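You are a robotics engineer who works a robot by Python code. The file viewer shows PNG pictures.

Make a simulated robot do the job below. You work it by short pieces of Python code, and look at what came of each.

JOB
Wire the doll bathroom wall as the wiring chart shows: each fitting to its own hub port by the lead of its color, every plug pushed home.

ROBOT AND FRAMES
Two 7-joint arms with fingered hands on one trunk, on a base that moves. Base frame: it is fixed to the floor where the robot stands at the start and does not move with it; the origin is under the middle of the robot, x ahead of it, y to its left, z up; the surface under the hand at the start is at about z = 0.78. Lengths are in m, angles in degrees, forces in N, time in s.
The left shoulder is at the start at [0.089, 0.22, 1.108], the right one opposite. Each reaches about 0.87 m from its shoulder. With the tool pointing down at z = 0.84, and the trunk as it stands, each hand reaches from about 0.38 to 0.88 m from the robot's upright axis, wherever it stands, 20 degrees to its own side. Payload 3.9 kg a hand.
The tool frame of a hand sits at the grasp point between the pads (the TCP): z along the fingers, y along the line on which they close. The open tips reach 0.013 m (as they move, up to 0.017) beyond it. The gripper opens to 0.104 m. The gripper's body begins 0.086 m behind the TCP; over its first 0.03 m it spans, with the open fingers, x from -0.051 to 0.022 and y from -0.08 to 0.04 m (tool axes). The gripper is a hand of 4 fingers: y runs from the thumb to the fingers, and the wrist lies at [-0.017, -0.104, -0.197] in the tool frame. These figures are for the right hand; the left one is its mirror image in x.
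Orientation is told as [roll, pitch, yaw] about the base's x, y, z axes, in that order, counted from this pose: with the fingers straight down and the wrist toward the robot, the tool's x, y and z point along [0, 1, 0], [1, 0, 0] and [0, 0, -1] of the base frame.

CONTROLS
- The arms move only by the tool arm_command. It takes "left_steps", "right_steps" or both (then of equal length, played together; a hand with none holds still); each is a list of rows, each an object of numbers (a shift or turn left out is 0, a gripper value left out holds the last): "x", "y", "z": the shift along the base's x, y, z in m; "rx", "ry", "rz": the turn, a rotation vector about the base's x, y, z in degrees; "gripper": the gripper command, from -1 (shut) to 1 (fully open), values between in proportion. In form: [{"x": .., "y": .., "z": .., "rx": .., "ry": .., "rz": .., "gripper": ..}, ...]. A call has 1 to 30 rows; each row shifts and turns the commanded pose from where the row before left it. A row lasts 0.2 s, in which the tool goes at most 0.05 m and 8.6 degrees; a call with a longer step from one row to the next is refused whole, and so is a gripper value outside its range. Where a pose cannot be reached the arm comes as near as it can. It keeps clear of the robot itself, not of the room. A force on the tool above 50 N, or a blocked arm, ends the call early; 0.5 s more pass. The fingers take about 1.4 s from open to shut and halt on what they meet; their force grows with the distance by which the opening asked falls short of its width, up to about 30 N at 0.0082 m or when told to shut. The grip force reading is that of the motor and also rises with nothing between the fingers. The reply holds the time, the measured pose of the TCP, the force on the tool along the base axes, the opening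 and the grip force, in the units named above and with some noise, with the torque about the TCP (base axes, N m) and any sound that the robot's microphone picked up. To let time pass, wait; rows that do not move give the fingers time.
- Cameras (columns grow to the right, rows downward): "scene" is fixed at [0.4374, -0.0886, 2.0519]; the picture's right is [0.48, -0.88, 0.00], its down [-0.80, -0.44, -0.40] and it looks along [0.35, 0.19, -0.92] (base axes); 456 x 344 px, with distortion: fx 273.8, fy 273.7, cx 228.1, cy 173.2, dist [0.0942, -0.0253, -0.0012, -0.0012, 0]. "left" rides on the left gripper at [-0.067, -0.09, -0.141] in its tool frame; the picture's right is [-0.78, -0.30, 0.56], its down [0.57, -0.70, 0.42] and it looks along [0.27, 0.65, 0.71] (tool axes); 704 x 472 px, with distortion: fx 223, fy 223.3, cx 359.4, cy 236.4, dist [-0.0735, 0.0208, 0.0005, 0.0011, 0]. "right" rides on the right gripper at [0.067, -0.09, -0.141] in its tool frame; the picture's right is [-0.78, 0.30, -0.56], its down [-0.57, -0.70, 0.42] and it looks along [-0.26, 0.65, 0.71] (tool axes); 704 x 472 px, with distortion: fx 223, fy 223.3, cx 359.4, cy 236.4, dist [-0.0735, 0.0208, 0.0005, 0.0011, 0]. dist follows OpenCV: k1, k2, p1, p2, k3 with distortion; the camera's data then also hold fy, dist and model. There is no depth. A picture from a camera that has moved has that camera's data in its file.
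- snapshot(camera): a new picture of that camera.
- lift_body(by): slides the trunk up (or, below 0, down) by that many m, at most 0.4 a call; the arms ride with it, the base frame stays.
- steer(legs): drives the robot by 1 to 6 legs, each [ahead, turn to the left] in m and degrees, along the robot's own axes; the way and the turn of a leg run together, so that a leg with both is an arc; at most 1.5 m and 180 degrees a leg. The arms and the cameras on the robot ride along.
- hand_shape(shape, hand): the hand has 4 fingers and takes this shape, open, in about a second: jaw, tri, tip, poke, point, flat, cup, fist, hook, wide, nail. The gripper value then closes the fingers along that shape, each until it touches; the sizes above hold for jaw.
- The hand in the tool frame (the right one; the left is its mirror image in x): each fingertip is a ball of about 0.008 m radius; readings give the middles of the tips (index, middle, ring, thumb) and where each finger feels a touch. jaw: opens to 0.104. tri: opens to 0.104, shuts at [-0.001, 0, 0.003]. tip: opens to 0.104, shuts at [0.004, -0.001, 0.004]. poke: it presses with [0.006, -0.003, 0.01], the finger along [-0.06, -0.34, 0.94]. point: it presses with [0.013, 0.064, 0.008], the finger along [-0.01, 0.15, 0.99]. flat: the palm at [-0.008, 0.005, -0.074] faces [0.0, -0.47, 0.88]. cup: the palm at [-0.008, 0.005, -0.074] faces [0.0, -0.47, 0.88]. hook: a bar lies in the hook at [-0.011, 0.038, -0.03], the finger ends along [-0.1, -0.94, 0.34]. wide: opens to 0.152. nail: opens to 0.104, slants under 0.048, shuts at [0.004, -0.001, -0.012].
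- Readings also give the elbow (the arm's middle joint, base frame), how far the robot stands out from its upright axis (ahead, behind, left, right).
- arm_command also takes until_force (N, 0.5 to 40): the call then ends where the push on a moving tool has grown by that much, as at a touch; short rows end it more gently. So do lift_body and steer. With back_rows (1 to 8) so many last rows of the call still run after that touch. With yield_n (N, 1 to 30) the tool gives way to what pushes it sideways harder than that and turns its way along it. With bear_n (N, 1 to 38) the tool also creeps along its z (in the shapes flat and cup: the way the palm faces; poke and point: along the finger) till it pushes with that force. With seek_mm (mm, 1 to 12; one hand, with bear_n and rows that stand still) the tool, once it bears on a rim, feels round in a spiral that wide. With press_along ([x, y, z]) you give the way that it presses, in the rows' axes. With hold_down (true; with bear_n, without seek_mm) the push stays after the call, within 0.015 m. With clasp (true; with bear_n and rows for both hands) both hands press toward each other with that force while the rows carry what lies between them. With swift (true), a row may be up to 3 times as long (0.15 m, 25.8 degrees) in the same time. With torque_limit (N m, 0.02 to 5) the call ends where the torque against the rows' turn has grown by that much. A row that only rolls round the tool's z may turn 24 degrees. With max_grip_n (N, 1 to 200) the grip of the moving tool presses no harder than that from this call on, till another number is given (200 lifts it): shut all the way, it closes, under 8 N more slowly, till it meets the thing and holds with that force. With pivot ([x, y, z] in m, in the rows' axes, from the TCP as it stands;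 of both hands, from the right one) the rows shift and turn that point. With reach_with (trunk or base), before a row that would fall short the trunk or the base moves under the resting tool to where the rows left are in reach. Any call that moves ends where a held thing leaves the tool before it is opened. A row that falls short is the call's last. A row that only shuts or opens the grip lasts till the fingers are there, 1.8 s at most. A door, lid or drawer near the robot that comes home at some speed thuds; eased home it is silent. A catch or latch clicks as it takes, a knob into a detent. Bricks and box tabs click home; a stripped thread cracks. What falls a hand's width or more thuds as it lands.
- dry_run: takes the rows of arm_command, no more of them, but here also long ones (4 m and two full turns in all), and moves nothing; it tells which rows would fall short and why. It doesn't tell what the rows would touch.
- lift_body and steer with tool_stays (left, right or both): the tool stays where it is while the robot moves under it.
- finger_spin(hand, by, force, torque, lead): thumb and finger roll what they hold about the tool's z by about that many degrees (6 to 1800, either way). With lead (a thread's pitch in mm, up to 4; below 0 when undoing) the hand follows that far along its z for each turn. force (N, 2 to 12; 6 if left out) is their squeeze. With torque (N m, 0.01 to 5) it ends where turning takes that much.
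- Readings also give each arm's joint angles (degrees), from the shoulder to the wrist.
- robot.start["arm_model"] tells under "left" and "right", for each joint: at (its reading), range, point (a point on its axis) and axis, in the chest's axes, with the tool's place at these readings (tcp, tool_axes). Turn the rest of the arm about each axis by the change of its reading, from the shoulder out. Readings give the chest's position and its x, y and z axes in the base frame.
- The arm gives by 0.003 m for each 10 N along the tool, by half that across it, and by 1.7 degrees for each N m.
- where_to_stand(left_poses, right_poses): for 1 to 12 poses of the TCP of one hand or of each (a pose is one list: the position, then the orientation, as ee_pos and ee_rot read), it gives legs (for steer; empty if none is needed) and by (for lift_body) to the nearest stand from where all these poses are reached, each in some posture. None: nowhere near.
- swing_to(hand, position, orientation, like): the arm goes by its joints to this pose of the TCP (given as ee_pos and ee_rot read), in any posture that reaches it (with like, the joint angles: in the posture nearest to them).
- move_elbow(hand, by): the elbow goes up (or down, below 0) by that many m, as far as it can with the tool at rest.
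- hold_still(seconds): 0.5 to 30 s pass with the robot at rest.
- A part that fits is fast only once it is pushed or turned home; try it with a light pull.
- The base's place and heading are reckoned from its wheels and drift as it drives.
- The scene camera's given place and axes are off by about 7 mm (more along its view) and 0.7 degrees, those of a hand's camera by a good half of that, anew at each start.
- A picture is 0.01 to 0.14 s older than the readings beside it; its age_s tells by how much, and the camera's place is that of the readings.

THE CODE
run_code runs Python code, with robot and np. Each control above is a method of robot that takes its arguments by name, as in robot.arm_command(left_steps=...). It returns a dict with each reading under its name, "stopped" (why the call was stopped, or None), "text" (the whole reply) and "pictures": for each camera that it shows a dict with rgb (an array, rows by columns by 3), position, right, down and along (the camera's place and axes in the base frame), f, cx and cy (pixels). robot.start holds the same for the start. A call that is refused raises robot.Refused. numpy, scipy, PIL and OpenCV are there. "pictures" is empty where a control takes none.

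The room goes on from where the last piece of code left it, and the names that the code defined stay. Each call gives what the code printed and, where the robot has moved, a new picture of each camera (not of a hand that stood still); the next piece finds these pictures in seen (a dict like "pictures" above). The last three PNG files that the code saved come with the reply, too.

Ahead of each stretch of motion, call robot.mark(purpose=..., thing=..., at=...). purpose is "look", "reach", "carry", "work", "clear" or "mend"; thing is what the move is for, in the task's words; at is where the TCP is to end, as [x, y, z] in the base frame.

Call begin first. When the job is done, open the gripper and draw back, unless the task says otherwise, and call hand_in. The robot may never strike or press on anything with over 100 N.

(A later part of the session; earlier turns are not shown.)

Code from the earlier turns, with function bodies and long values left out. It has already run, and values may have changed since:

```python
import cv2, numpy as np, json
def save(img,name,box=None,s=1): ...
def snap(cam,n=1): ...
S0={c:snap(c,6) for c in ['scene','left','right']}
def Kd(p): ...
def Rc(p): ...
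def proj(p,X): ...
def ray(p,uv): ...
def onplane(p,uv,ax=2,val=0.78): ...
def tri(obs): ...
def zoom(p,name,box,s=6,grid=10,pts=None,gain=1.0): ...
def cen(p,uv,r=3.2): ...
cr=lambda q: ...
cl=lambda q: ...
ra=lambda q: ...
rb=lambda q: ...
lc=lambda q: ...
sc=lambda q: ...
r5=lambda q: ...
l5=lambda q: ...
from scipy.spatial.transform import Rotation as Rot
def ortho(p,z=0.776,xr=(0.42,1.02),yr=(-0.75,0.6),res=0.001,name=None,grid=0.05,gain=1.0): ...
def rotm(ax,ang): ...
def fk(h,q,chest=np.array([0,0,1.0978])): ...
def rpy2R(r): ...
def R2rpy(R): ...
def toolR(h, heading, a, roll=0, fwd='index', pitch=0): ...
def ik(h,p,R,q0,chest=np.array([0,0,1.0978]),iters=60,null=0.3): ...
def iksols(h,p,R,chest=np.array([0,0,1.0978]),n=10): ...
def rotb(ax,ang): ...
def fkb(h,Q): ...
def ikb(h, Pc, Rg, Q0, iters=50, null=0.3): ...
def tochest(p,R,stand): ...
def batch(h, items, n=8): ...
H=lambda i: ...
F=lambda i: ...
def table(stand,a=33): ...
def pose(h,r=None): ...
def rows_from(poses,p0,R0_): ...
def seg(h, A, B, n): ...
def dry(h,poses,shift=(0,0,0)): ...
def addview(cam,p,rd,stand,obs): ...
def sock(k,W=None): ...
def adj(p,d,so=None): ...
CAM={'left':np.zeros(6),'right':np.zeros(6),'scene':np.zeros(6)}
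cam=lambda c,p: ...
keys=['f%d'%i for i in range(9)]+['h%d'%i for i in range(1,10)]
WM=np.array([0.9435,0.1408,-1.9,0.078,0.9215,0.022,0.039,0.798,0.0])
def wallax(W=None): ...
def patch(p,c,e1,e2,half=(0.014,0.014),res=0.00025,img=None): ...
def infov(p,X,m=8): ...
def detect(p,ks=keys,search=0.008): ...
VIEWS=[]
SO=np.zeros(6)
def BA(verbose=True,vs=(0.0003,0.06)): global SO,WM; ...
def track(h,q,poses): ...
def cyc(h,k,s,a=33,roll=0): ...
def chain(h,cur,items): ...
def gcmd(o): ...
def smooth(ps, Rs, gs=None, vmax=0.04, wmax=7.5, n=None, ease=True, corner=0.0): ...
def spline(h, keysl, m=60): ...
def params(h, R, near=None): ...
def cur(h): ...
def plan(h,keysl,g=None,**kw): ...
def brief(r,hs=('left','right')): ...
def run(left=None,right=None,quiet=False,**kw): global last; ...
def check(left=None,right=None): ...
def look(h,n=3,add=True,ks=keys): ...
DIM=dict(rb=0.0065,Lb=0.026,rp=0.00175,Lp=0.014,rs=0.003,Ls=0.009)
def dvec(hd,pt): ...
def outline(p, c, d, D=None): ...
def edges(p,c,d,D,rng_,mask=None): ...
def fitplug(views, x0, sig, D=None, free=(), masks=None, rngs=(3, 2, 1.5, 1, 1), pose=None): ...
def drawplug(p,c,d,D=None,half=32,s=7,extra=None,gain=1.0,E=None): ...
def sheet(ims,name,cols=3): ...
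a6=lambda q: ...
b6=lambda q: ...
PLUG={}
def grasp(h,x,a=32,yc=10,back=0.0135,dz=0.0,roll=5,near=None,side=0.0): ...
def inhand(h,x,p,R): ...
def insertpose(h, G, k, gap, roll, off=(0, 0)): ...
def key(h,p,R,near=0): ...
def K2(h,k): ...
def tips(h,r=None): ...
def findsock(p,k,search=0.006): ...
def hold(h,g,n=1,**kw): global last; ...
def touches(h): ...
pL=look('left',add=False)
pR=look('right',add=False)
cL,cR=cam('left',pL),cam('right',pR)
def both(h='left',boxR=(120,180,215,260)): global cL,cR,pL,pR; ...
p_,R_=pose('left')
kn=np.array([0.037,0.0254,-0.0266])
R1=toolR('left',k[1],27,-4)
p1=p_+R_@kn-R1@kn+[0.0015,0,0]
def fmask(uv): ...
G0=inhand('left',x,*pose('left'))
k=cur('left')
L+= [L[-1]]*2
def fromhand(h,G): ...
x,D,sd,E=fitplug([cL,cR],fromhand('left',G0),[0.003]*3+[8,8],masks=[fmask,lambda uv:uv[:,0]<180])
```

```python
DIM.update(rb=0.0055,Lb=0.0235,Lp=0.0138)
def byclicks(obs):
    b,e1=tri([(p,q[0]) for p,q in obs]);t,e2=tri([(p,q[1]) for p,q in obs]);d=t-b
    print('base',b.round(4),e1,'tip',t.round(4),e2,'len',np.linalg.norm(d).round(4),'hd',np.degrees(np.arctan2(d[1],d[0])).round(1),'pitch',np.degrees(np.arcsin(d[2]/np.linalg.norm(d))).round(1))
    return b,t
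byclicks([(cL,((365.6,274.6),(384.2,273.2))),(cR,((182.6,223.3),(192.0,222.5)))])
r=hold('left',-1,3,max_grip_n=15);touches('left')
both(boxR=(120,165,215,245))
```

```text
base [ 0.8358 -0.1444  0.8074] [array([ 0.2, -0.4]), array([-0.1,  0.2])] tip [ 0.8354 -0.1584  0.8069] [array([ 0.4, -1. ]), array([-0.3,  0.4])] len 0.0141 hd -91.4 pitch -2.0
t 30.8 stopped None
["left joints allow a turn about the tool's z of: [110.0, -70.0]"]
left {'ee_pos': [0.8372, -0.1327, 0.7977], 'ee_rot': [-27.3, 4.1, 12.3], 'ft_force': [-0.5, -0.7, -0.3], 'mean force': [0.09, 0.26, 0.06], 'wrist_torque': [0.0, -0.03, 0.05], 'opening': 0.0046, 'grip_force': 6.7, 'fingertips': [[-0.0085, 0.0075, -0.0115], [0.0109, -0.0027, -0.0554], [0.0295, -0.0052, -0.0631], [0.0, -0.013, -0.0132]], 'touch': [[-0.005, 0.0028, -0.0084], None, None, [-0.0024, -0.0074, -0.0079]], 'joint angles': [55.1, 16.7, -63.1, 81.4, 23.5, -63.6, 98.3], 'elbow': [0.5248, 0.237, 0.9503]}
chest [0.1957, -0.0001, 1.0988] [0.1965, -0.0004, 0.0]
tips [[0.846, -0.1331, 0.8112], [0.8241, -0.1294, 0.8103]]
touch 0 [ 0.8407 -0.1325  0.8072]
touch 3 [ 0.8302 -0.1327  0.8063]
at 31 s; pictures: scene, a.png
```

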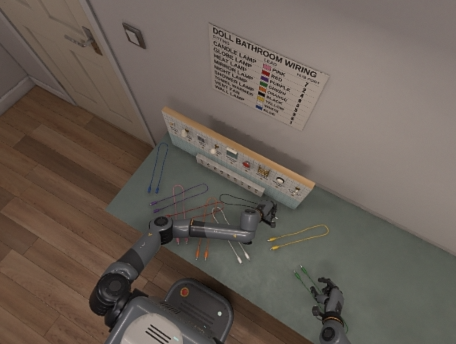

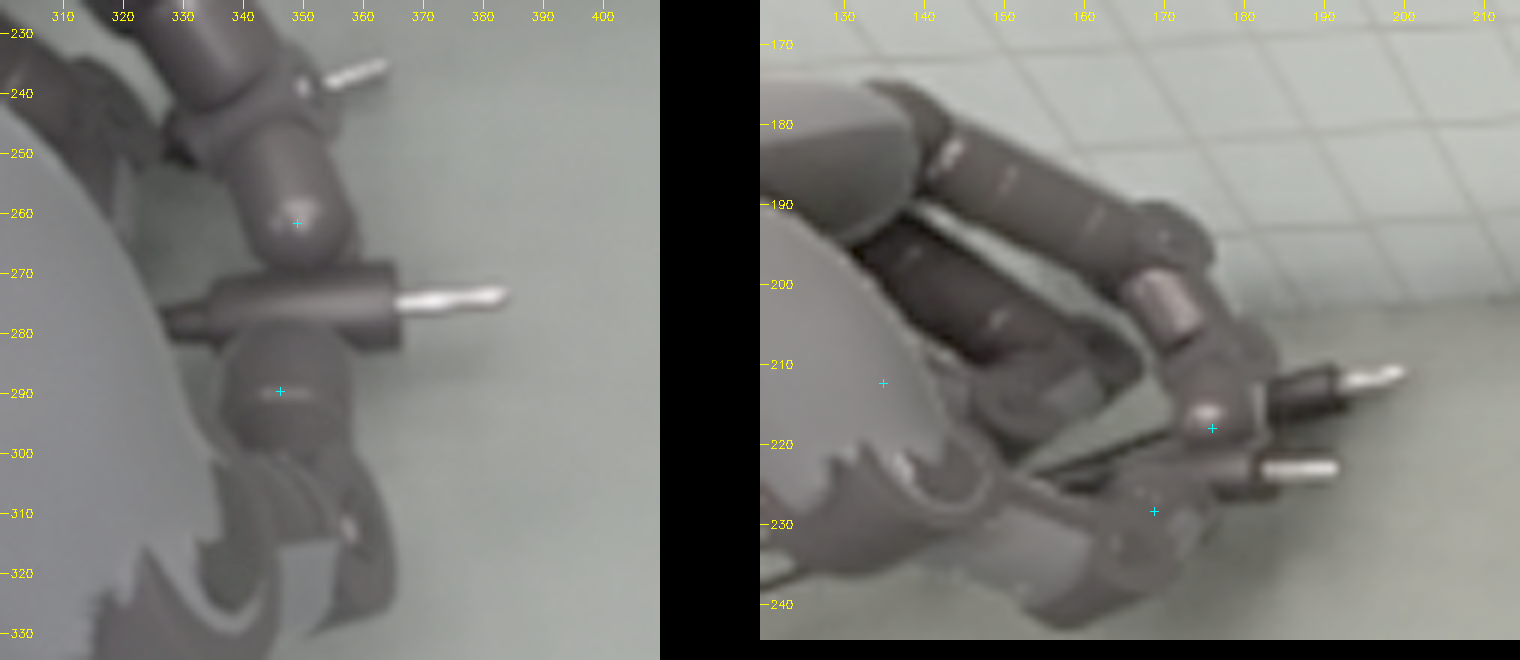

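```python
b,t=byclicks([(cL,((365.6,274.8),(384.3,273.5))),(cR,((182.6,223.0),(191.9,222.9)))])
print(cL['position'],proj(cR,cL['position']),(cL['position']-cR['position'])@Rc(cR))
ps=snap('scene',4)
u=proj(ps,cL['position'])[0];u2=proj(ps,cR['position'])[0];print(u,u2)
u0=proj(S0['scene'],S0['right']['position'])[0];print(u0,(S0['right']['position']-S0['scene']['position'])@Rc(ps))
sheet([zoom(S0['scene'],None,(u0[0]-25,u0[1]-25,u0[0]+25,u0[1]+25),10,pts=[u0],gain=1.5),zoom(ps,None,(u[0]-25,u[1]-25,u[0]+25,u[1]+25),10,pts=[u],gain=1.5),zoom(ps,None,(u2[0]-25,u2[1]-25,u2[0]+25,u2[1]+25),10,pts=[u2],gain=1.5)],'a.png')
zoom(cR,'b.png',(0,0,350,400),3,grid=20,gain=1.4)
```

```text
base [ 0.8355 -0.1445  0.8079] [array([ 0.4, -0.8]), array([-0.3,  0.3])] tip [ 0.835  -0.1584  0.8066] [array([ 0.3, -0.7]), array([-0.2,  0.3])] len 0.0139 hd -92.0 pitch -5.3
[ 0.75821878 -0.14907351  0.9567021 ] [[ 59.46820088 161.67020659]] [-0.25519351 -0.06359199  0.17718041]
[279.49737947 225.17242061] [320.99498607 308.13839384]
[221.57348597 274.14328764] [-0.01527042  0.23797247  0.65226404]
at 31 s; pictures: a.png, b.png
```

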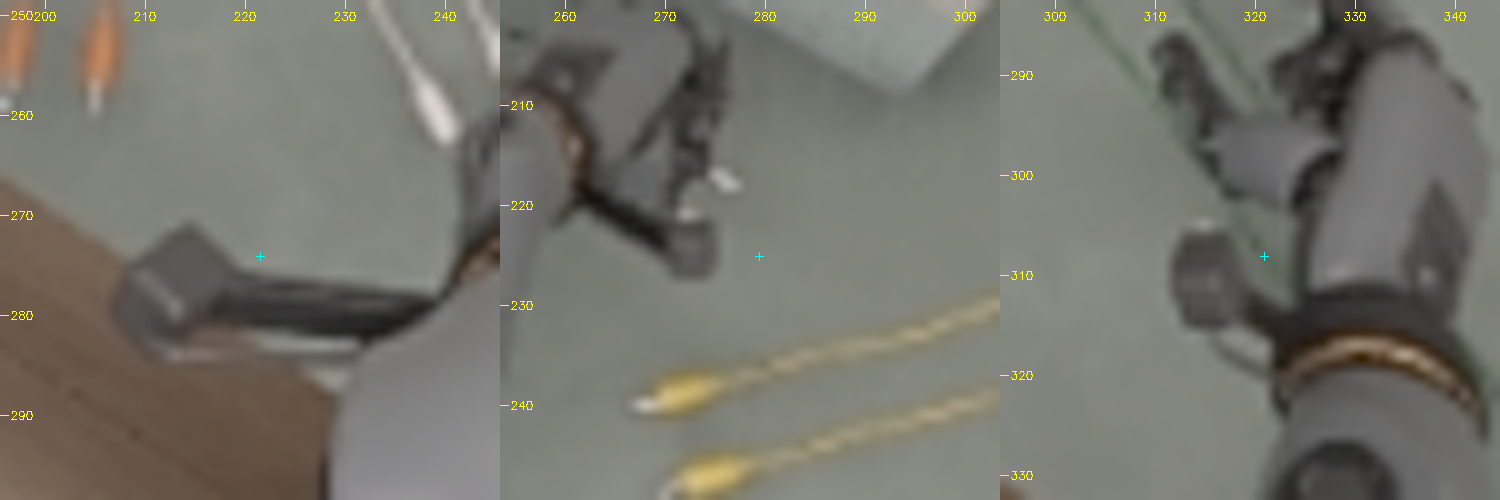

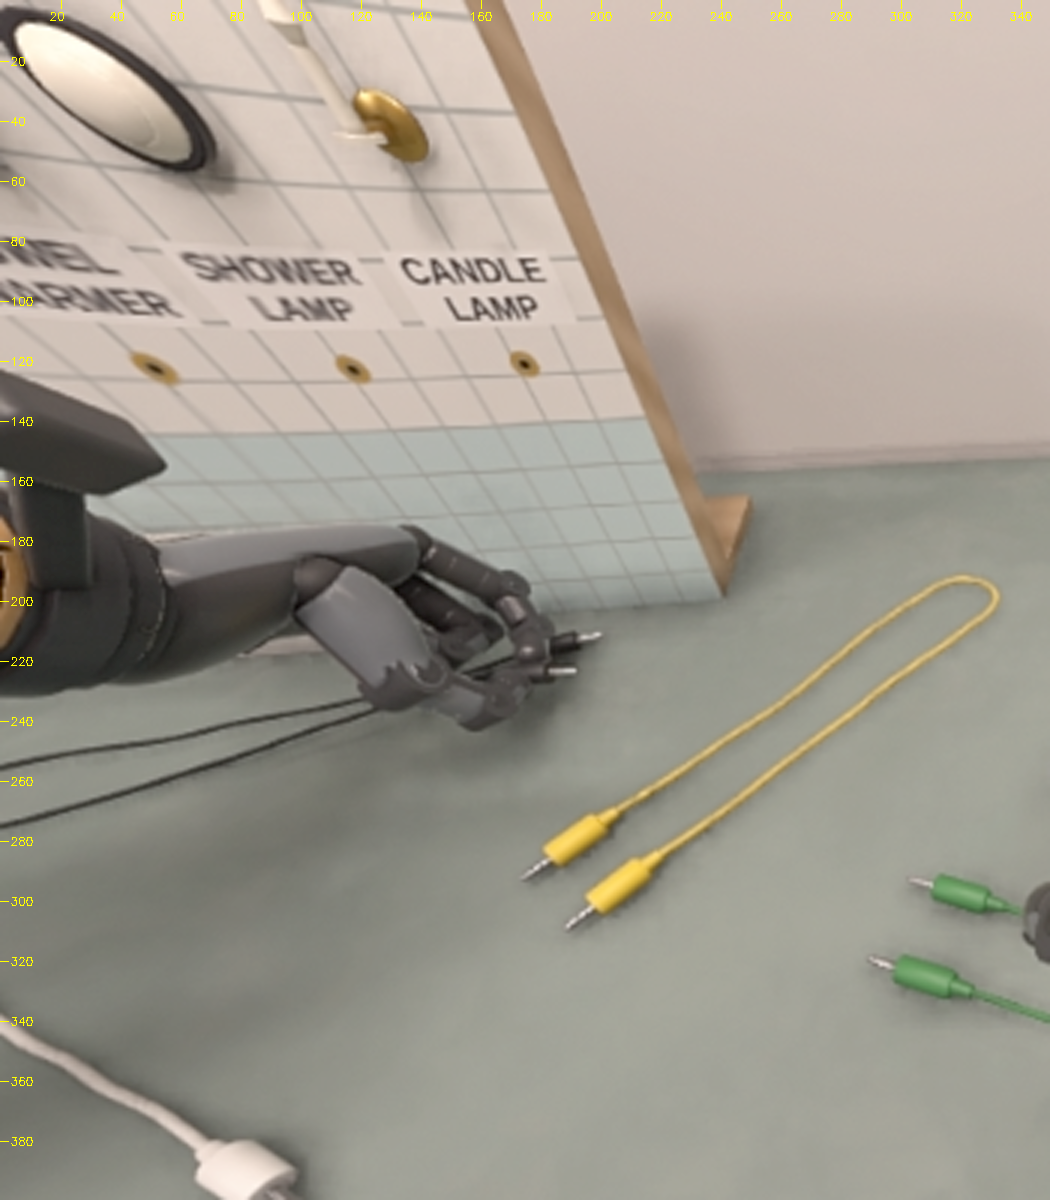

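```python
G={'left':inhand('left',[0.8356,-0.1444,0.8077,-91.7,-2.5],*pose('left'))};print(G)
def ins(h,k,gap,roll,off=(0,0),lean=0):
    # lean: extra lean back about the horizontal through the pin tip
    p,R=insertpose(h,G[h],k,gap,roll,off)
    if lean:
        n,t,u=wallax();tip=p+R@(G[h][0]+G[h][1]*DIM['Lp']);Q=rotm(t,-np.radians(lean));p=tip+Q@(p-tip);R=Q@R
    return p,R
for roll in [0,10,20]:
    p,R=ins('left','h5',0,roll);print(roll,key('left',p,R),'lens',(p+R@[-0.067,-0.09,-0.141]).round(4),'ring knuckle',(p+R@[0.032,0.026,-0.035]).round(4),sock('h5').round(4))
p,R=ins('left','h5',0.022,8);kp=key('left',p,R)
k=cur('left')
L=plan('left',[(k[0]+[-0.03,0.02,0.05],k[1]+10,k[2],k[3]),(kp[0]+[-0.07,-0.02,0.04],kp[1]-10,kp[2],kp[3]),kp],vmax=0.03,wmax=7)
Rr=plan('right',[([0.72,-0.27,0.90],80,45,0),([0.79,-0.20,0.835],92,55,0)],n=len(L))
print(len(L),check(L,Rr))
pp,RR=Rr[-1][:2];print(pp+RR@[0.067,-0.09,-0.141],pp+RR@[-0.017,-0.104,-0.197],pp+RR@[-0.032,0.026,-0.035], p+R@[0.017,-0.104,-0.197])
```

```text
{'left': (array([-0.01429705, -0.00476032, -0.00351906]), array([-0.83352043, -0.23795442,  0.49861948]))}
0 (array([0.89628282, 0.14119071, 0.80125398]), np.float64(11.74401495863926), np.float64(30.888246423260906), np.float64(-1.4258622720001312e-15)) lens [0.9    0.05   0.9567] ring knuckle [0.8465 0.1574 0.8149] [0.9075 0.1387 0.8116]
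10 (array([0.89621821, 0.13936051, 0.80104081]), np.float64(11.948117656844015), np.float64(28.485651648902863), np.float64(-9.709938877857924)) lens [0.901  0.0766 0.9699] ring knuckle [0.8465 0.1577 0.8119] [0.9075 0.1387 0.8116]
20 (array([0.89615327, 0.13752112, 0.80114889]), np.float64(12.590729307384615), np.float64(25.93830664462255), np.float64(-19.402122114332624)) lens [0.902  0.105  0.9783] ring knuckle [0.8465 0.1575 0.809 ] [0.9075 0.1387 0.8116]
15 right hand would fall short: row 6, 7, 8, 9, 10, 11, 12, 13, 14, 15 (row 6: joint 3, 7 at its end (1 is at the shoulder); short by 0.009 m and 2.0 degrees; another posture of the arm reaches the last pose; with reach_with the robot looks for a place from which the rows are in reach)
[ 0.70274456 -0.28016482  0.97075746] [ 0.69203549 -0.37464906  0.93406897] [ 0.8176253  -0.24608873  0.82886231] [0.78294499 0.03867865 0.9777204 ]
at 31 s; pictures: scene
```

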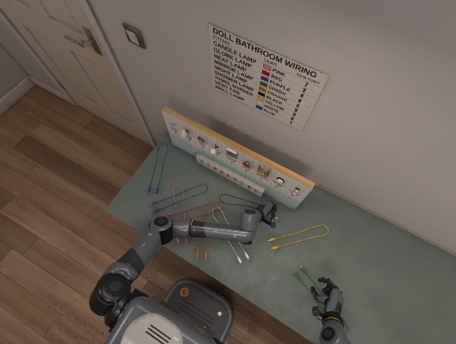

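```python
print(check(L))
robot.mark(purpose='carry',thing='black lead plug to hub port 5',at=[float(v) for v in kp[0]])
r=run(L);touches('left')
def aim(h,k,n=3,half=34,add=True):
    global pH,cH
    pH=look(h,n,add=add);cH=cam(h,pH)
    x=fromhand(h,G[h]);c=x[:3];d=dvec(x[3],x[4])
    return drawplug(cH,c+0*d,d,half=half,s=10,extra=[sock(k)],gain=1.3)
im=aim('left','h5');sheet([im],'a.png')
```

```text
every row is in reach
t 34.3 stopped None
["left joints allow a turn about the tool's z of: [360.0, -50.0]"]
left {'ee_pos': [0.8715, 0.1402, 0.8009], 'ee_rot': [-29.1, 7.4, 102.0], 'ft_force': [-0.4, 0.3, -0.7], 'wrist_torque': [0.01, -0.03, 0.01], 'opening': 0.0035, 'grip_force': 6.6, 'fingertips': [[-0.0085, 0.0075, -0.0115], [0.0105, -0.0017, -0.0566], [0.029, -0.0052, -0.064], [0.0005, -0.0129, -0.0129]], 'touch': [[-0.0066, 0.0028, -0.0082], None, None, [-0.0032, -0.0078, -0.0087]], 'joint angles': [48.3, 16.2, -46.1, 73.4, 7.4, -109.2, 154.4], 'elbow': [0.5084, 0.2479, 0.9282]}
chest [0.1954, -0.0004, 1.0979] [0.1965, -0.0004, 0.0]
tips [[0.8714, 0.1496, 0.814], [0.8673, 0.1277, 0.8135]]
touch 0 [0.8724 0.1446 0.8108]
touch 3 [0.8715 0.1335 0.811 ]
left ['f4']
at 35 s; pictures: scene, left, a.png
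```

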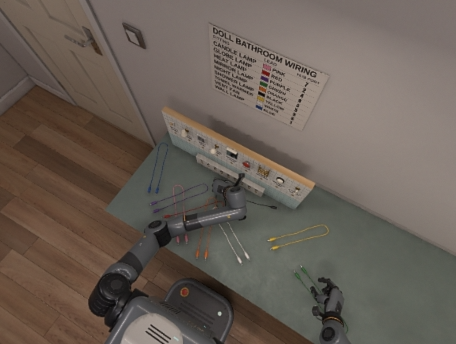

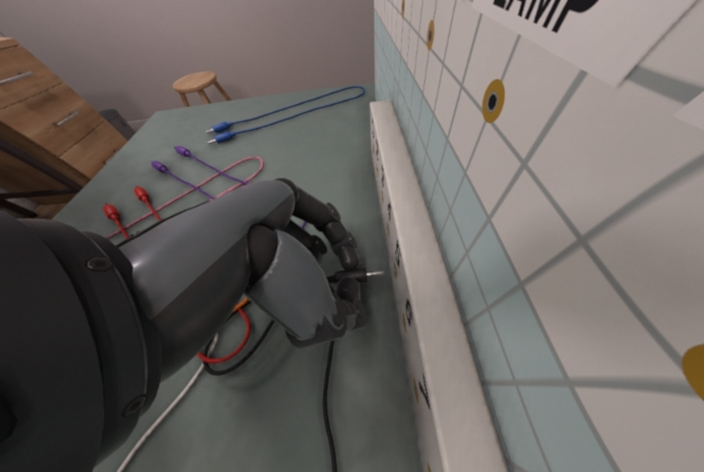

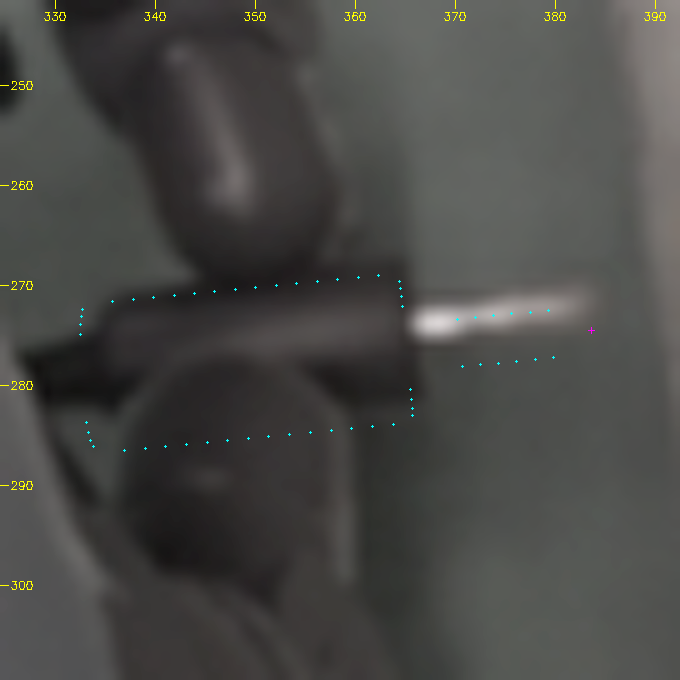

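```python
n_,t_,u_=wallax()
ring=lambda k,r=0.00625:np.array([sock(k)+r*(np.cos(a)*t_+np.sin(a)*u_) for a in np.linspace(0,2*np.pi,12,endpoint=False)])
print(proj(cH,[sock('h4'),sock('h5'),sock('h6'),sock('h7')]).round(1))
for k in ['f2','f3','f4','h4','h5','h6','h7']: print(k,proj(cH,sock(k)).round(1),findsock(cH,k))
sheet([zoom(cH,None,(355,215,435,345),7,gain=1.3),zoom(cH,None,(355,215,435,345),7,gain=1.3,pts=proj(cH,[sock('h4'),sock('h5'),sock('h6')]))],'a.png')
```

```text
[[390.6 230.9]
 [398.2 272.5]
 [407.7 325.5]
 [419.6 394. ]]
f2 [[406.4   6.5]] None
f3 [[435.4  35.7]] None
f4 [[501.8 104.4]] [491.91238584 101.8310332 ]
h4 [[390.6 230.9]] None
h5 [[398.2 272.5]] None
h6 [[407.7 325.5]] None
h7 [[419.6 394. ]] None
at 35 s; pictures: a.png
```

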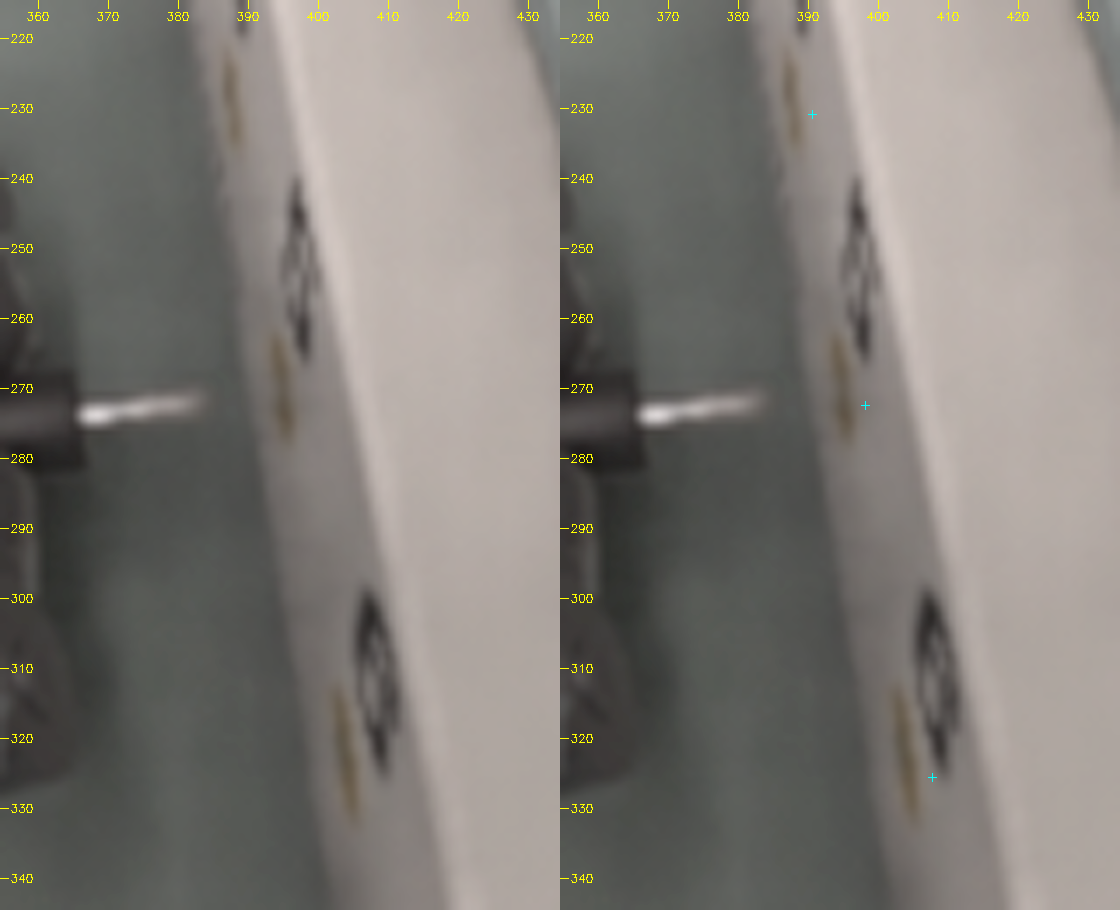

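```python
def findsock2(p,k,search=12,thr=0.8):
    n,t,u=wallax();c=sock(k)
    if not infov(p,c,6): return None
    an=np.linspace(0,2*np.pi,48,endpoint=False);cir=np.cos(an)[:,None]*t+np.sin(an)[:,None]*u
    o=proj(p,c+0.00625*cir);i_=proj(p,c+0.0021*cir);c0=proj(p,c)[0]
    x0,y0=np.floor(o.min(0)-4).astype(int);x1,y1=np.ceil(o.max(0)+5).astype(int)
    if x1-x0>120 or y1-y0>120: return None
    S=8;T=np.zeros(((y1-y0)*S,(x1-x0)*S),np.uint8)
    f=lambda q:np.round(((q-[x0,y0]+0.5)*S-0.5)*16).astype(np.int32)
    cv2.fillPoly(T,[f(o)],255,shift=4);cv2.fillPoly(T,[f(i_)],0,shift=4)
    T=cv2.GaussianBlur(cv2.resize(T.astype(np.float32),(x1-x0,y1-y0),interpolation=cv2.INTER_AREA),(0,0),0.9)
    m=140;img=cv2.copyMakeBorder(p['rgb'],m,m,m,m,cv2.BORDER_REPLICATE)[y0-search+m:y1+search+m,x0-search+m:x1+search+m].astype(np.float32)
    ch=(img[...,0]+img[...,1])/2-img[...,2];ch=ch/(img[...,0]+25)
    N=cv2.matchTemplate(ch,T,cv2.TM_CCOEFF_NORMED);j,i=np.unravel_index(N.argmax(),N.shape)
    if N[j,i]<thr or not(0<j<N.shape[0]-1 and 0<i<N.shape[1]-1): return None
    g=np.array([N[j,i+1]-N[j,i-1],N[j+1,i]-N[j-1,i]])/2
    xy=(N[j+1,i+1]+N[j-1,i-1]-N[j+1,i-1]-N[j-1,i+1])/4
    Hh=np.array([[N[j,i+1]+N[j,i-1]-2*N[j,i],xy],[xy,N[j+1,i]+N[j-1,i]-2*N[j,i]]])
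    q=c0+np.array([i,j])-search-np.clip(np.linalg.solve(Hh,g),-1.5,1.5)
    ext=o-c0+q
    if ext.min()<1 or ext[:,0].max()>702 or ext[:,1].max()>470: return None
    return q
def detect(p,ks=keys,search=12):
    o={}
    for k in ks:
        dist=np.linalg.norm(sock(k)-p['position'])
        q=findsock2(p,k,search) if dist<0.33 else findsock(p,k)
        if q is not None:o[k]=q
    return o
for v in VIEWS:
    v['obs']=detect(adj(v['p'],CAM[v['cam']],SO if v['stand']==0 else None));print(v['cam'],list(v['obs']))
print({k:v.round(1) for k,v in VIEWS[-1]['obs'].items()})
BA()
cH=cam('left',pH)
print({k:(proj(cH,sock(k))[0]-v).round(1) for k,v in VIEWS[-1]['obs'].items()})
```

```text
left ['f1', 'f2', 'f3', 'f4', 'f5', 'f6', 'f7', 'f8', 'h1', 'h2', 'h3', 'h4', 'h5', 'h6', 'h7', 'h8', 'h9']
right ['f0', 'f1', 'f2', 'f3', 'f4', 'f5', 'f6', 'f7', 'f8', 'h1', 'h2', 'h3', 'h4', 'h5', 'h6', 'h7', 'h8', 'h9']
left ['f0', 'f1', 'f2', 'f3', 'f4', 'f5', 'f6', 'f7', 'f8', 'h1', 'h2', 'h3', 'h4', 'h5', 'h6', 'h7', 'h8', 'h9']
right ['f0', 'f1', 'f2', 'f3', 'f4', 'f5', 'f6', 'f7', 'f8', 'h1', 'h2', 'h3', 'h4', 'h5', 'h6', 'h7', 'h9']
left ['f0', 'f5', 'f6', 'f7', 'f8', 'h7', 'h8', 'h9']
right ['f6', 'f7', 'f8', 'h6', 'h7', 'h8', 'h9']
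left ['f5', 'f6', 'f7', 'f8', 'h2', 'h5', 'h6']
left ['f6', 'f7', 'f8', 'h4', 'h5', 'h6', 'h7', 'h8']
left ['f4', 'f5', 'f6', 'f7', 'f8', 'h1', 'h2', 'h3', 'h4', 'h5']
left ['f3', 'f4', 'h2', 'h3', 'h4', 'h5', 'h6', 'h7']
{'f3': array([429.8,  35.2]), 'f4': array([491.7, 101.7]), 'h2': array([377. , 170.2]), 'h3': array([382. , 196.5]), 'h4': array([387.8, 229. ]), 'h5': array([394.9, 270. ]), 'h6': array([403.9, 322. ]), 'h7': array([415.4, 389.6])}
wall [ 0.9291  0.1379 -2.0456  0.0761  0.9309  0.0239  0.0381  0.8127 -0.    ] +- [0.0004 0.0004 0.0717 0.0001 0.001  0.0001 0.     0.001  0.0001]
left [ 4.8  2.  -0.4] [ 0.29  0.14 -0.12] +- [0.4 0.6 0.8] [0.06 0.04 0.05]
right [-0.8  1.9 -1.5] [-0.14 -0.22  0.1 ] +- [0.7 0.9 1.1] [0.09 0.08 0.07]
so [0.1 1.1 0.2] [-0.01 -0.06 -0.03]
rms px [0.06, 0.05, 0.08, 0.05, 0.09, 0.08, 0.08, 0.1, 0.06, 0.08]
dv [(0.1, 0.02), (0.0, 0.05), (0.2, 0.06), (0.1, 0.04), (0.5, 0.11), (0.1, 0.02), (1.0, 0.08), (0.6, 0.07), (0.5, 0.04), (0.1, 0.03)]
{'f3': array([ 0.3, -0.2]), 'f4': array([ 0.5, -0.1]), 'h2': array([ 0.3, -0.1]), 'h3': array([ 0. , -0.1]), 'h4': array([ 0. , -0.1]), 'h5': array([ 0.2, -0. ]), 'h6': array([0.1, 0.2]), 'h7': array([-0., -0.])}
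at 35 s; pictures: none, as the robot has not moved
```

```python
cL,cR=cam('left',pL),cam('right',pR)
b,t=byclicks([(cL,((365.6,275.1),(384.3,273.6))),(cR,((182.6,223.2),(191.9,222.9)))])
db,dt=np.linalg.norm(b-cL['position']),np.linalg.norm(t-cL['position']);print(db,dt)
def setG(h,p,ub,ut,db,dt):
    b=p['position']+ray(p,ub)[0]*db;t=p['position']+ray(p,ut)[0]*dt
    d=(t-b)/np.linalg.norm(t-b);P_,R=pose(h)
    G[h]=(R.T@(t-d*DIM['Lp']-P_),R.T@d);print('len',np.linalg.norm(t-b).round(4),'G',G[h])
def offs(h,k):
    n,t,u=wallax();x=fromhand(h,G[h]);d=dvec(x[3],x[4]);v=x[:3]+d*DIM['Lp']-sock(k)
    print('tip minus socket (in, left, up) mm',np.round([v@n*1e3,v@t*1e3,v@u*1e3],1),'heading-wall',round(x[3]-WM[2],1),'pitch',round(x[4],1));return np.array([v@n,v@t,v@u])
setG('left',cH,(365.8,274.5),(384.1,272.3),db,dt);offs('left','h5')
print(tips('left')[[0,3]].mean(0)-fromhand('left',G['left'])[:3])
```

```text
base [ 0.833  -0.1442  0.8087] [array([ 0.4, -0.8]), array([-0.2,  0.3])] tip [ 0.8326 -0.1581  0.8077] [array([ 0.3, -0.8]), array([-0.2,  0.3])] len 0.0139 hd -91.7 pitch -4.2
0.1678871912234154 0.16881346863732632
len 0.0137 G (array([-0.01512571, -0.00627487, -0.00498377]), array([-0.83298523, -0.20472135,  0.51402798]))
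tip minus socket (in, left, up) mm [-8.4 -1.2  0.4] heading-wall 2.0 pitch -1.0
[-0.01370274  0.00082947  0.00042663]
at 35 s; pictures: none, as the robot has not moved
```

```python
vs=[cam(v['cam'],v['p']) for v in VIEWS]
for k,idx in [('yellow1',[4,5]),('yellow2',[4,5]),('black1',[4,5])]:
    x,D,sd,E=fitplug([vs[i] for i in idx],PLUG[k],[0.003]*3+[3,0.5],free=('rb','Lb'));print(k,x.round(4),sd.round(4),round(D['rb'],4),round(D['Lb'],4))
x,D,sd,E=fitplug([vs[7],vs[5]],[0.847,-0.1436,0.787,-75.6,0],[0.003]*3+[3,0.5],free=('rb','Lb'));print(x.round(4),sd.round(4),round(D['rb'],4),round(D['Lb'],4))
n_,t_,u_=wallax()
ims=[]
for i,c in [(8,sock('f7')+[0,-0.04,-0.14]),(5,sock('f7')+[0,-0.04,-0.14]),(4,sock('h9')+[0,0,-0.02]),(5,sock('h9')+[0,0,-0.02])]:
    c=c.copy();c[2]=0.79
    im,A,B=patch(vs[i],c,-t_,-u_,(0.03,0.03),0.0002);im=np.clip(im*1.3,0,255).astype(np.uint8)
    for z in [0.775,0.78,0.785]: cv2.line(im,(0,int(150+(0.79-z)/0.0002)),(30,int(150+(0.79-z)/0.0002)),(255,255,0),1)
    ims.append(im)
sheet(ims,'a.png',4)
```

```text
yellow1 [  0.7305  -0.1667   0.7881 134.2134  -0.4525] [1.000e-04 2.000e-04 1.000e-04 4.038e-01 3.989e-01] 0.006 0.0238
yellow2 [  0.7032  -0.1926   0.7879 134.0526   0.1638] [1.000e-04 1.000e-04 1.000e-04 3.239e-01 3.695e-01] 0.0064 0.025
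black1 [  0.8825  -0.133    0.7874 -75.282    1.373 ] [3.000e-04 3.000e-04 2.000e-04 9.192e-01 4.811e-01] 0.006 0.0222
[ 8.47600e-01 -1.43500e-01  7.86200e-01 -7.47887e+01 -7.27000e-02] [2.000e-04 2.000e-04 2.000e-04 5.310e-01 4.769e-01] 0.0065 0.024
at 35 s; pictures: a.png
```

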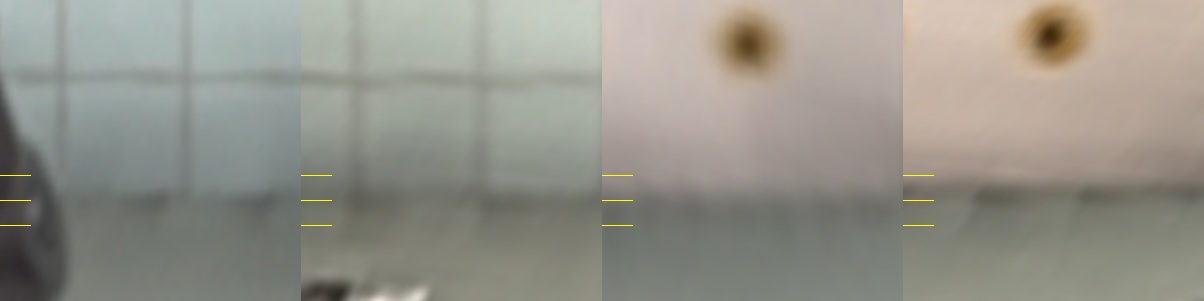

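```python
setG('left',cH,(365.8,274.5),(384.1,272.3),db+0.0012,dt+0.0009);o=offs('left','h5')
def shift(h,ds,**kw):
    # ds: list of cumulative (in, left, up) shifts from the present pose
    n,t,u=wallax();p,R=pose(h)
    return run(**{h:[(p+d[0]*n+d[1]*t+d[2]*u,R,None) for d in ds]},**kw)
robot.mark(purpose='work',thing='black lead plug into hub port 5',at=[0.894,0.1405,0.8015])
r=shift('left',[(s,-o[1],-o[2]) for s in [0.003,0.005,0.007,0.009,0.011,0.013,0.015]],until_force=2.5);touches('left');offs('left','h5')
im=aim('left','h5',add=False);sheet([im],'a.png')
```

```text
len 0.0138 G (array([-0.01478736, -0.00567045, -0.0039992 ]), array([-0.84055509, -0.21618163,  0.49672191]))
tip minus socket (in, left, up) mm [-8.3 -0.9 -0.4] heading-wall 1.5 pitch 0.2
t 37.4 stopped stopped in row 7 (left hand): the force on the tool changed by as much as was asked; the commanded pose now lies on the row's line, as far along as the tool got
["left joints allow a turn about the tool's z of: [360.0, -50.0]", "stopped in row 7 (left hand): the force on the tool changed by as much as was asked; the commanded pose now lies on the row's line, as far along as the tool got"]
left {'ee_pos': [0.8836, 0.1398, 0.8018], 'ee_rot': [-29.0, 7.4, 101.8], 'ft_force': [-0.6, -0.2, -0.7], 'wrist_torque': [0.03, -0.01, -0.03], 'opening': 0.0043, 'grip_force': 9.2, 'fingertips': [[-0.0085, 0.0075, -0.0115], [0.0105, -0.0017, -0.0566], [0.029, -0.0052, -0.064], [0.0005, -0.0129, -0.0129]], 'touch': [[-0.0072, 0.0027, -0.0079], None, None, [-0.0032, -0.0082, -0.0071]], 'joint angles': [49.9, 15.5, -46.0, 69.9, 7.8, -107.4, 153.8], 'elbow': [0.5173, 0.2411, 0.934]}
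chest [0.1954, -0.0005, 1.0979] [0.1965, -0.0004, 0.0]
tips [[0.8835, 0.1492, 0.8149], [0.8794, 0.1273, 0.8144]]
touch 0 [0.8852 0.1442 0.8118]
touch 3 [0.8844 0.1327 0.8106]
tip minus socket (in, left, up) mm [ 3.8 -0.9  0.5] heading-wall 1.3 pitch 0.1
at 37 s; pictures: scene, left, a.png
```

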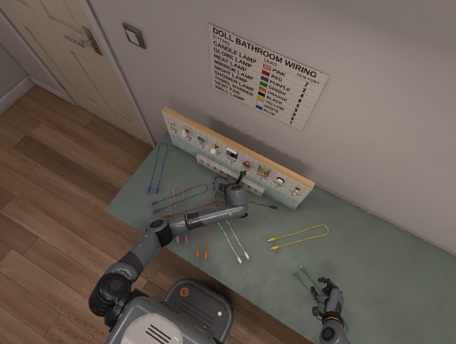

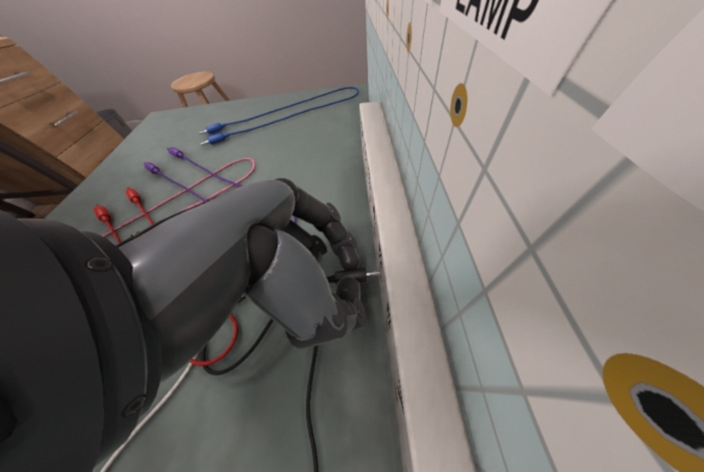

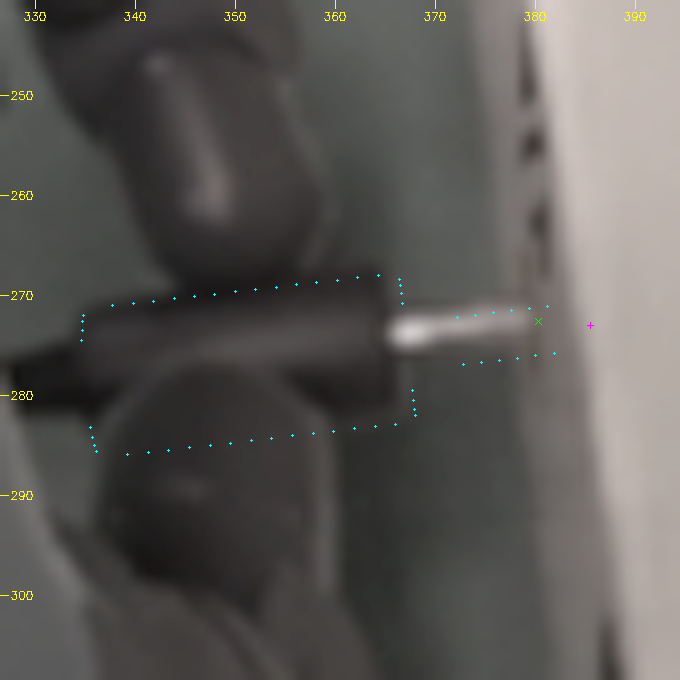

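```python
MOUNT={}
for h in ['left','right']:
    acc=[]
    for v in VIEWS:
        if v['cam']==h:
            P_,R=pose(h,v['rd']);acc.append(np.r_[R.T@(v['p']['position']-P_),Rot.from_matrix(R.T@Rc(v['p'])).as_rotvec()])
    acc=np.array(acc);print(h,acc.mean(0).round(4),acc.std(0).round(4));m=np.median(acc,0);MOUNT[h]=(m[:3],Rot.from_rotvec(m[3:]).as_matrix())
def toolfrom(h,p):
    R=Rc(p)@MOUNT[h][1].T;return np.array(p['position'])-R@MOUNT[h][0],R
print(toolfrom('left',pH)[0],pose('left')[0])
r=shift('left',[(s,0,0) for s in np.arange(0.002,0.0141,0.002)],until_force=10);touches('left');offs('left','h5')
im=aim('left','h5',add=False);sheet([im],'a.png')
print(toolfrom('left',pH)[0],pose('left')[0])
```

```text
left [-0.067  -0.0898 -0.1412 -0.6283 -0.8194 -2.4407] [0.0007 0.0006 0.0007 0.0012 0.0018 0.0011]
right [ 0.0668 -0.0899 -0.1427 -0.6285  0.8206  2.4411] [0.0004 0.0006 0.0003 0.0005 0.0017 0.0011]
[0.88352785 0.14109436 0.80185607] [0.8836 0.1398 0.8018]
t 39.5 stopped stopped in row 7 (left hand): the force on the tool changed by as much as was asked; the commanded pose now lies on the row's line, as far along as the tool got
["left joints allow a turn about the tool's z of: [360.0, -40.0]", "stopped in row 7 (left hand): the force on the tool changed by as much as was asked; the commanded pose now lies on the row's line, as far along as the tool got"]
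left {'ee_pos': [0.8922, 0.1411, 0.8024], 'ee_rot': [-29.1, 7.2, 101.9], 'ft_force': [-3.1, -1.0, 1.0], 'wrist_torque': [0.03, -0.04, 0.0], 'opening': 0.0047, 'grip_force': 15.6, 'fingertips': [[-0.0086, 0.0077, -0.0122], [0.0105, -0.0017, -0.0566], [0.029, -0.0052, -0.064], [0.0013, -0.0132, -0.0136]], 'touch': [[-0.0052, 0.0026, -0.0084], None, None, [-0.0022, -0.0071, -0.0076]], 'joint angles': [51.5, 14.7, -45.9, 66.7, 8.1, -106.2, 153.4], 'elbow': [0.5216, 0.2381, 0.9387]}
chest [0.195, -0.0005, 1.0979] [0.1966, -0.0004, 0.0]
tips [[0.8918, 0.1507, 0.8162], [0.887, 0.1281, 0.8152]]
touch 0 [0.8919 0.1449 0.8119]
touch 3 [0.8917 0.1348 0.8109]
tip minus socket (in, left, up) mm [12.3  0.7  1.1] heading-wall 1.4 pitch 0.1
[0.8934511  0.14101896 0.80334469] [0.8922 0.1411 0.8024]
at 39 s; pictures: scene, left, a.png
```

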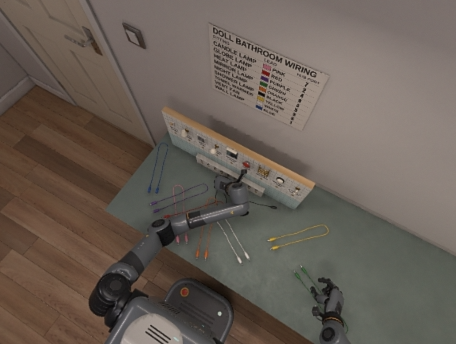

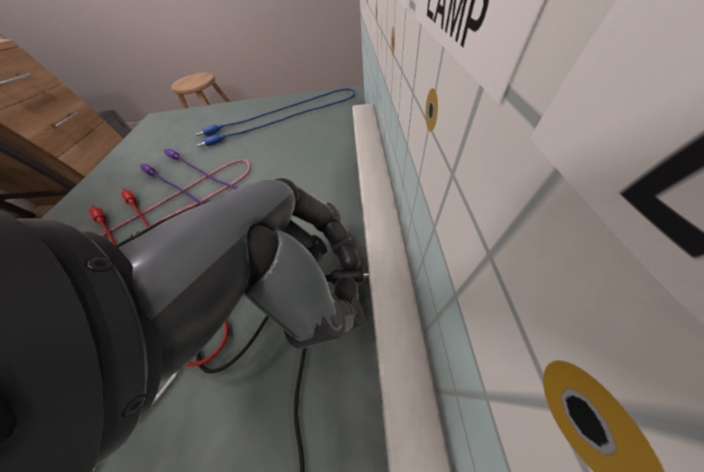

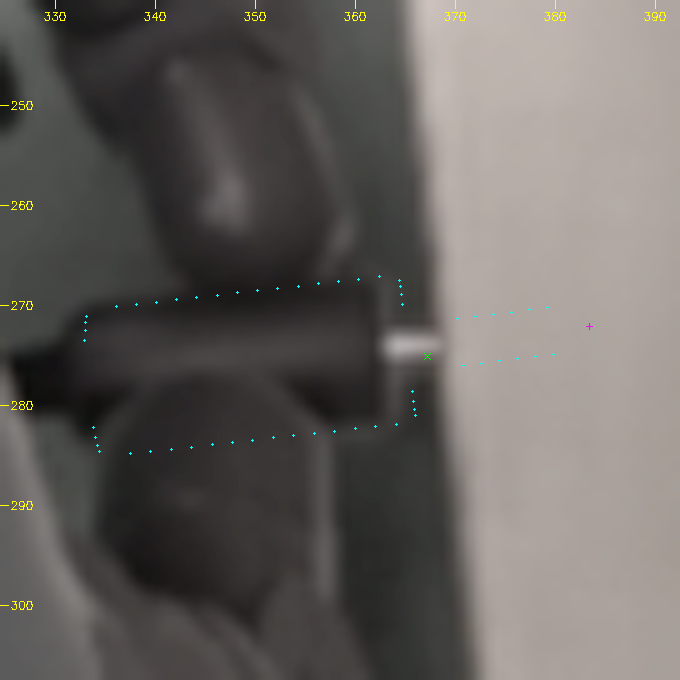

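```python
n_,t_,u_=wallax()
last=robot.arm_command(left_steps=[dict(x=0.)]*6,bear_n=14,press_along=[float(v) for v in n_]);brief(last,['left']);touches('left');offs('left','h5')
im=aim('left','h5',add=False);sheet([im],'a.png')
print([toolfrom('left',snap('left'))[0].round(4) for i in range(3)],pose('left')[0])
```

```text
t 41.2 stopped None
["left joints allow a turn about the tool's z of: [360.0, -40.0]", 'heard: snap']
left {'ee_pos': [0.8967, 0.1405, 0.8016], 'ee_rot': [-29.3, 7.7, 102.0], 'ft_force': [-8.7, -0.2, 0.5], 'mean force': [-8.06, -0.03, -0.08], 'wrist_torque': [-0.01, -0.08, 0.0], 'opening': 0.0047, 'grip_force': 14.7, 'fingertips': [[-0.0086, 0.0077, -0.0122], [0.0105, -0.0017, -0.0566], [0.029, -0.0052, -0.064], [0.0008, -0.0123, -0.0135]], 'touch': [[-0.0046, 0.0028, -0.0081], None, None, [-0.0027, -0.0077, -0.0072]], 'joint angles': [52.2, 14.2, -45.8, 65.2, 8.4, -105.3, 153.4], 'elbow': [0.5209, 0.2343, 0.9427]}
chest [0.1934, -0.0012, 1.0975] [0.1965, -0.0004, 0.0]
tips [[0.8962, 0.1502, 0.8153], [0.8918, 0.1286, 0.8145]]
touch 0 [0.8959 0.1444 0.8105]
touch 3 [0.8969 0.1338 0.8102]
tip minus socket (in, left, up) mm [16.8  0.4  0.4] heading-wall 1.5 pitch 0.4
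[array([0.8979, 0.1417, 0.8033]), array([0.8979, 0.1417, 0.8033]), array([0.8979, 0.1417, 0.8033])] [0.8967 0.1405 0.8016]
at 41 s; pictures: scene, left, a.png
```

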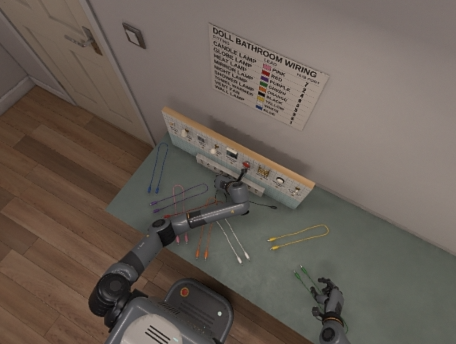

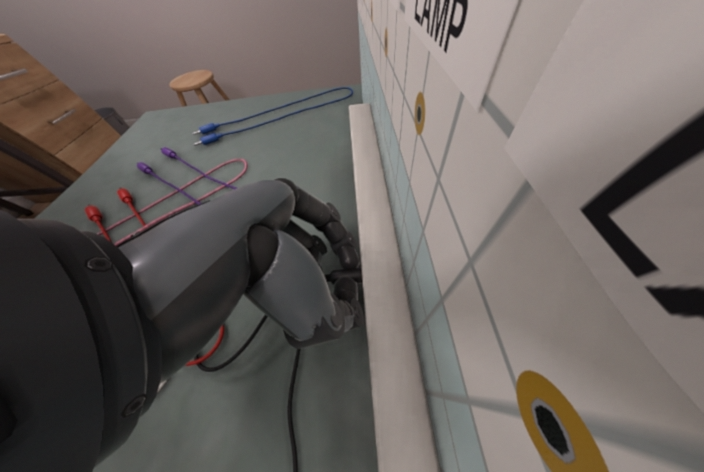

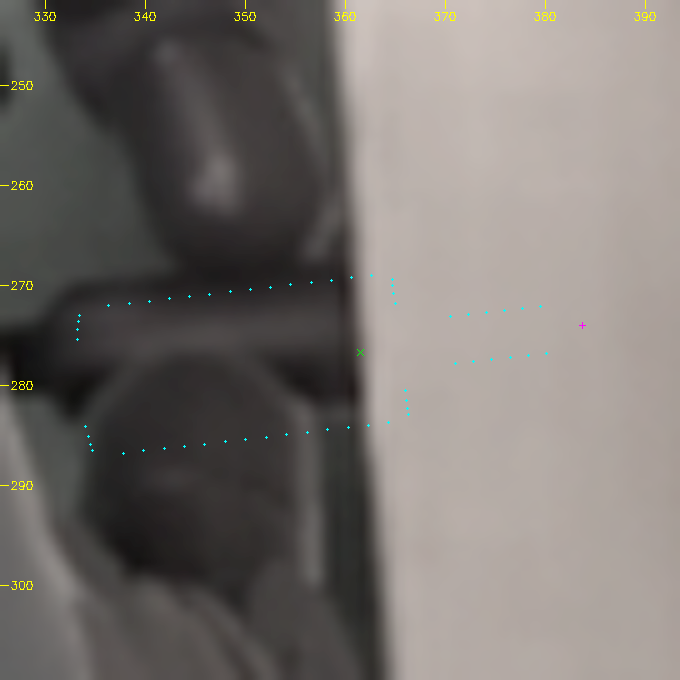

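```python
last=robot.arm_command(left_steps=[dict(x=0.)]*4,bear_n=2,press_along=[float(-v) for v in n_]);brief(last,['left']);offs('left','h5')
robot.mark(purpose='clear',thing='black lead plug in hub port 5',at=[0.84,0.13,0.85])
r=hold('left',gcmd(0.022),1,max_grip_n=5)
im=aim('left','h5',add=False);sheet([im],'a.png')
```

```text
t 42.5 stopped None
["left joints allow a turn about the tool's z of: [360.0, -40.0]"]
left {'ee_pos': [0.8946, 0.141, 0.8023], 'ee_rot': [-29.3, 7.7, 101.9], 'ft_force': [1.5, 1.3, 1.1], 'mean force': [-0.27, 0.66, 0.92], 'wrist_torque': [0.01, 0.04, -0.03], 'opening': 0.0037, 'grip_force': 11.5, 'fingertips': [[-0.0074, 0.0083, -0.0113], [0.0105, -0.0017, -0.0566], [0.029, -0.0052, -0.064], [-0.001, -0.0128, -0.0127]], 'touch': [[-0.0068, 0.0025, -0.0091], None, None, [-0.0033, -0.0075, -0.009]], 'joint angles': [51.5, 14.5, -45.5, 66.6, 8.0, -105.9, 153.3], 'elbow': [0.5189, 0.2349, 0.941]}
chest [0.1948, 0.0007, 1.0983] [0.1966, -0.0004, 0.0]
tip minus socket (in, left, up) mm [14.7  0.8  1.1] heading-wall 1.4 pitch 0.4
t 43.9 stopped None
["left joints allow a turn about the tool's z of: [360.0, -40.0]"]
left {'ee_pos': [0.8941, 0.1408, 0.8018], 'ee_rot': [-29.3, 7.7, 101.9], 'ft_force': [0.9, -0.2, -1.1], 'mean force': [0.54, 0.0, 0.64], 'wrist_torque': [-0.02, -0.01, 0.0], 'opening': 0.0226, 'grip_force': 0.0, 'fingertips': [[-0.0093, 0.0173, -0.0122], [0.0109, -0.0032, -0.0472], [0.0299, -0.007, -0.0544], [-0.001, -0.0205, -0.0129]], 'joint angles': [51.4, 14.5, -45.6, 66.6, 8.0, -105.9, 153.4], 'elbow': [0.5189, 0.2349, 0.941]}
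chest [0.1947, 0.0007, 1.0983] [0.1965, -0.0004, 0.0]
at 44 s; pictures: scene, left, a.png
```

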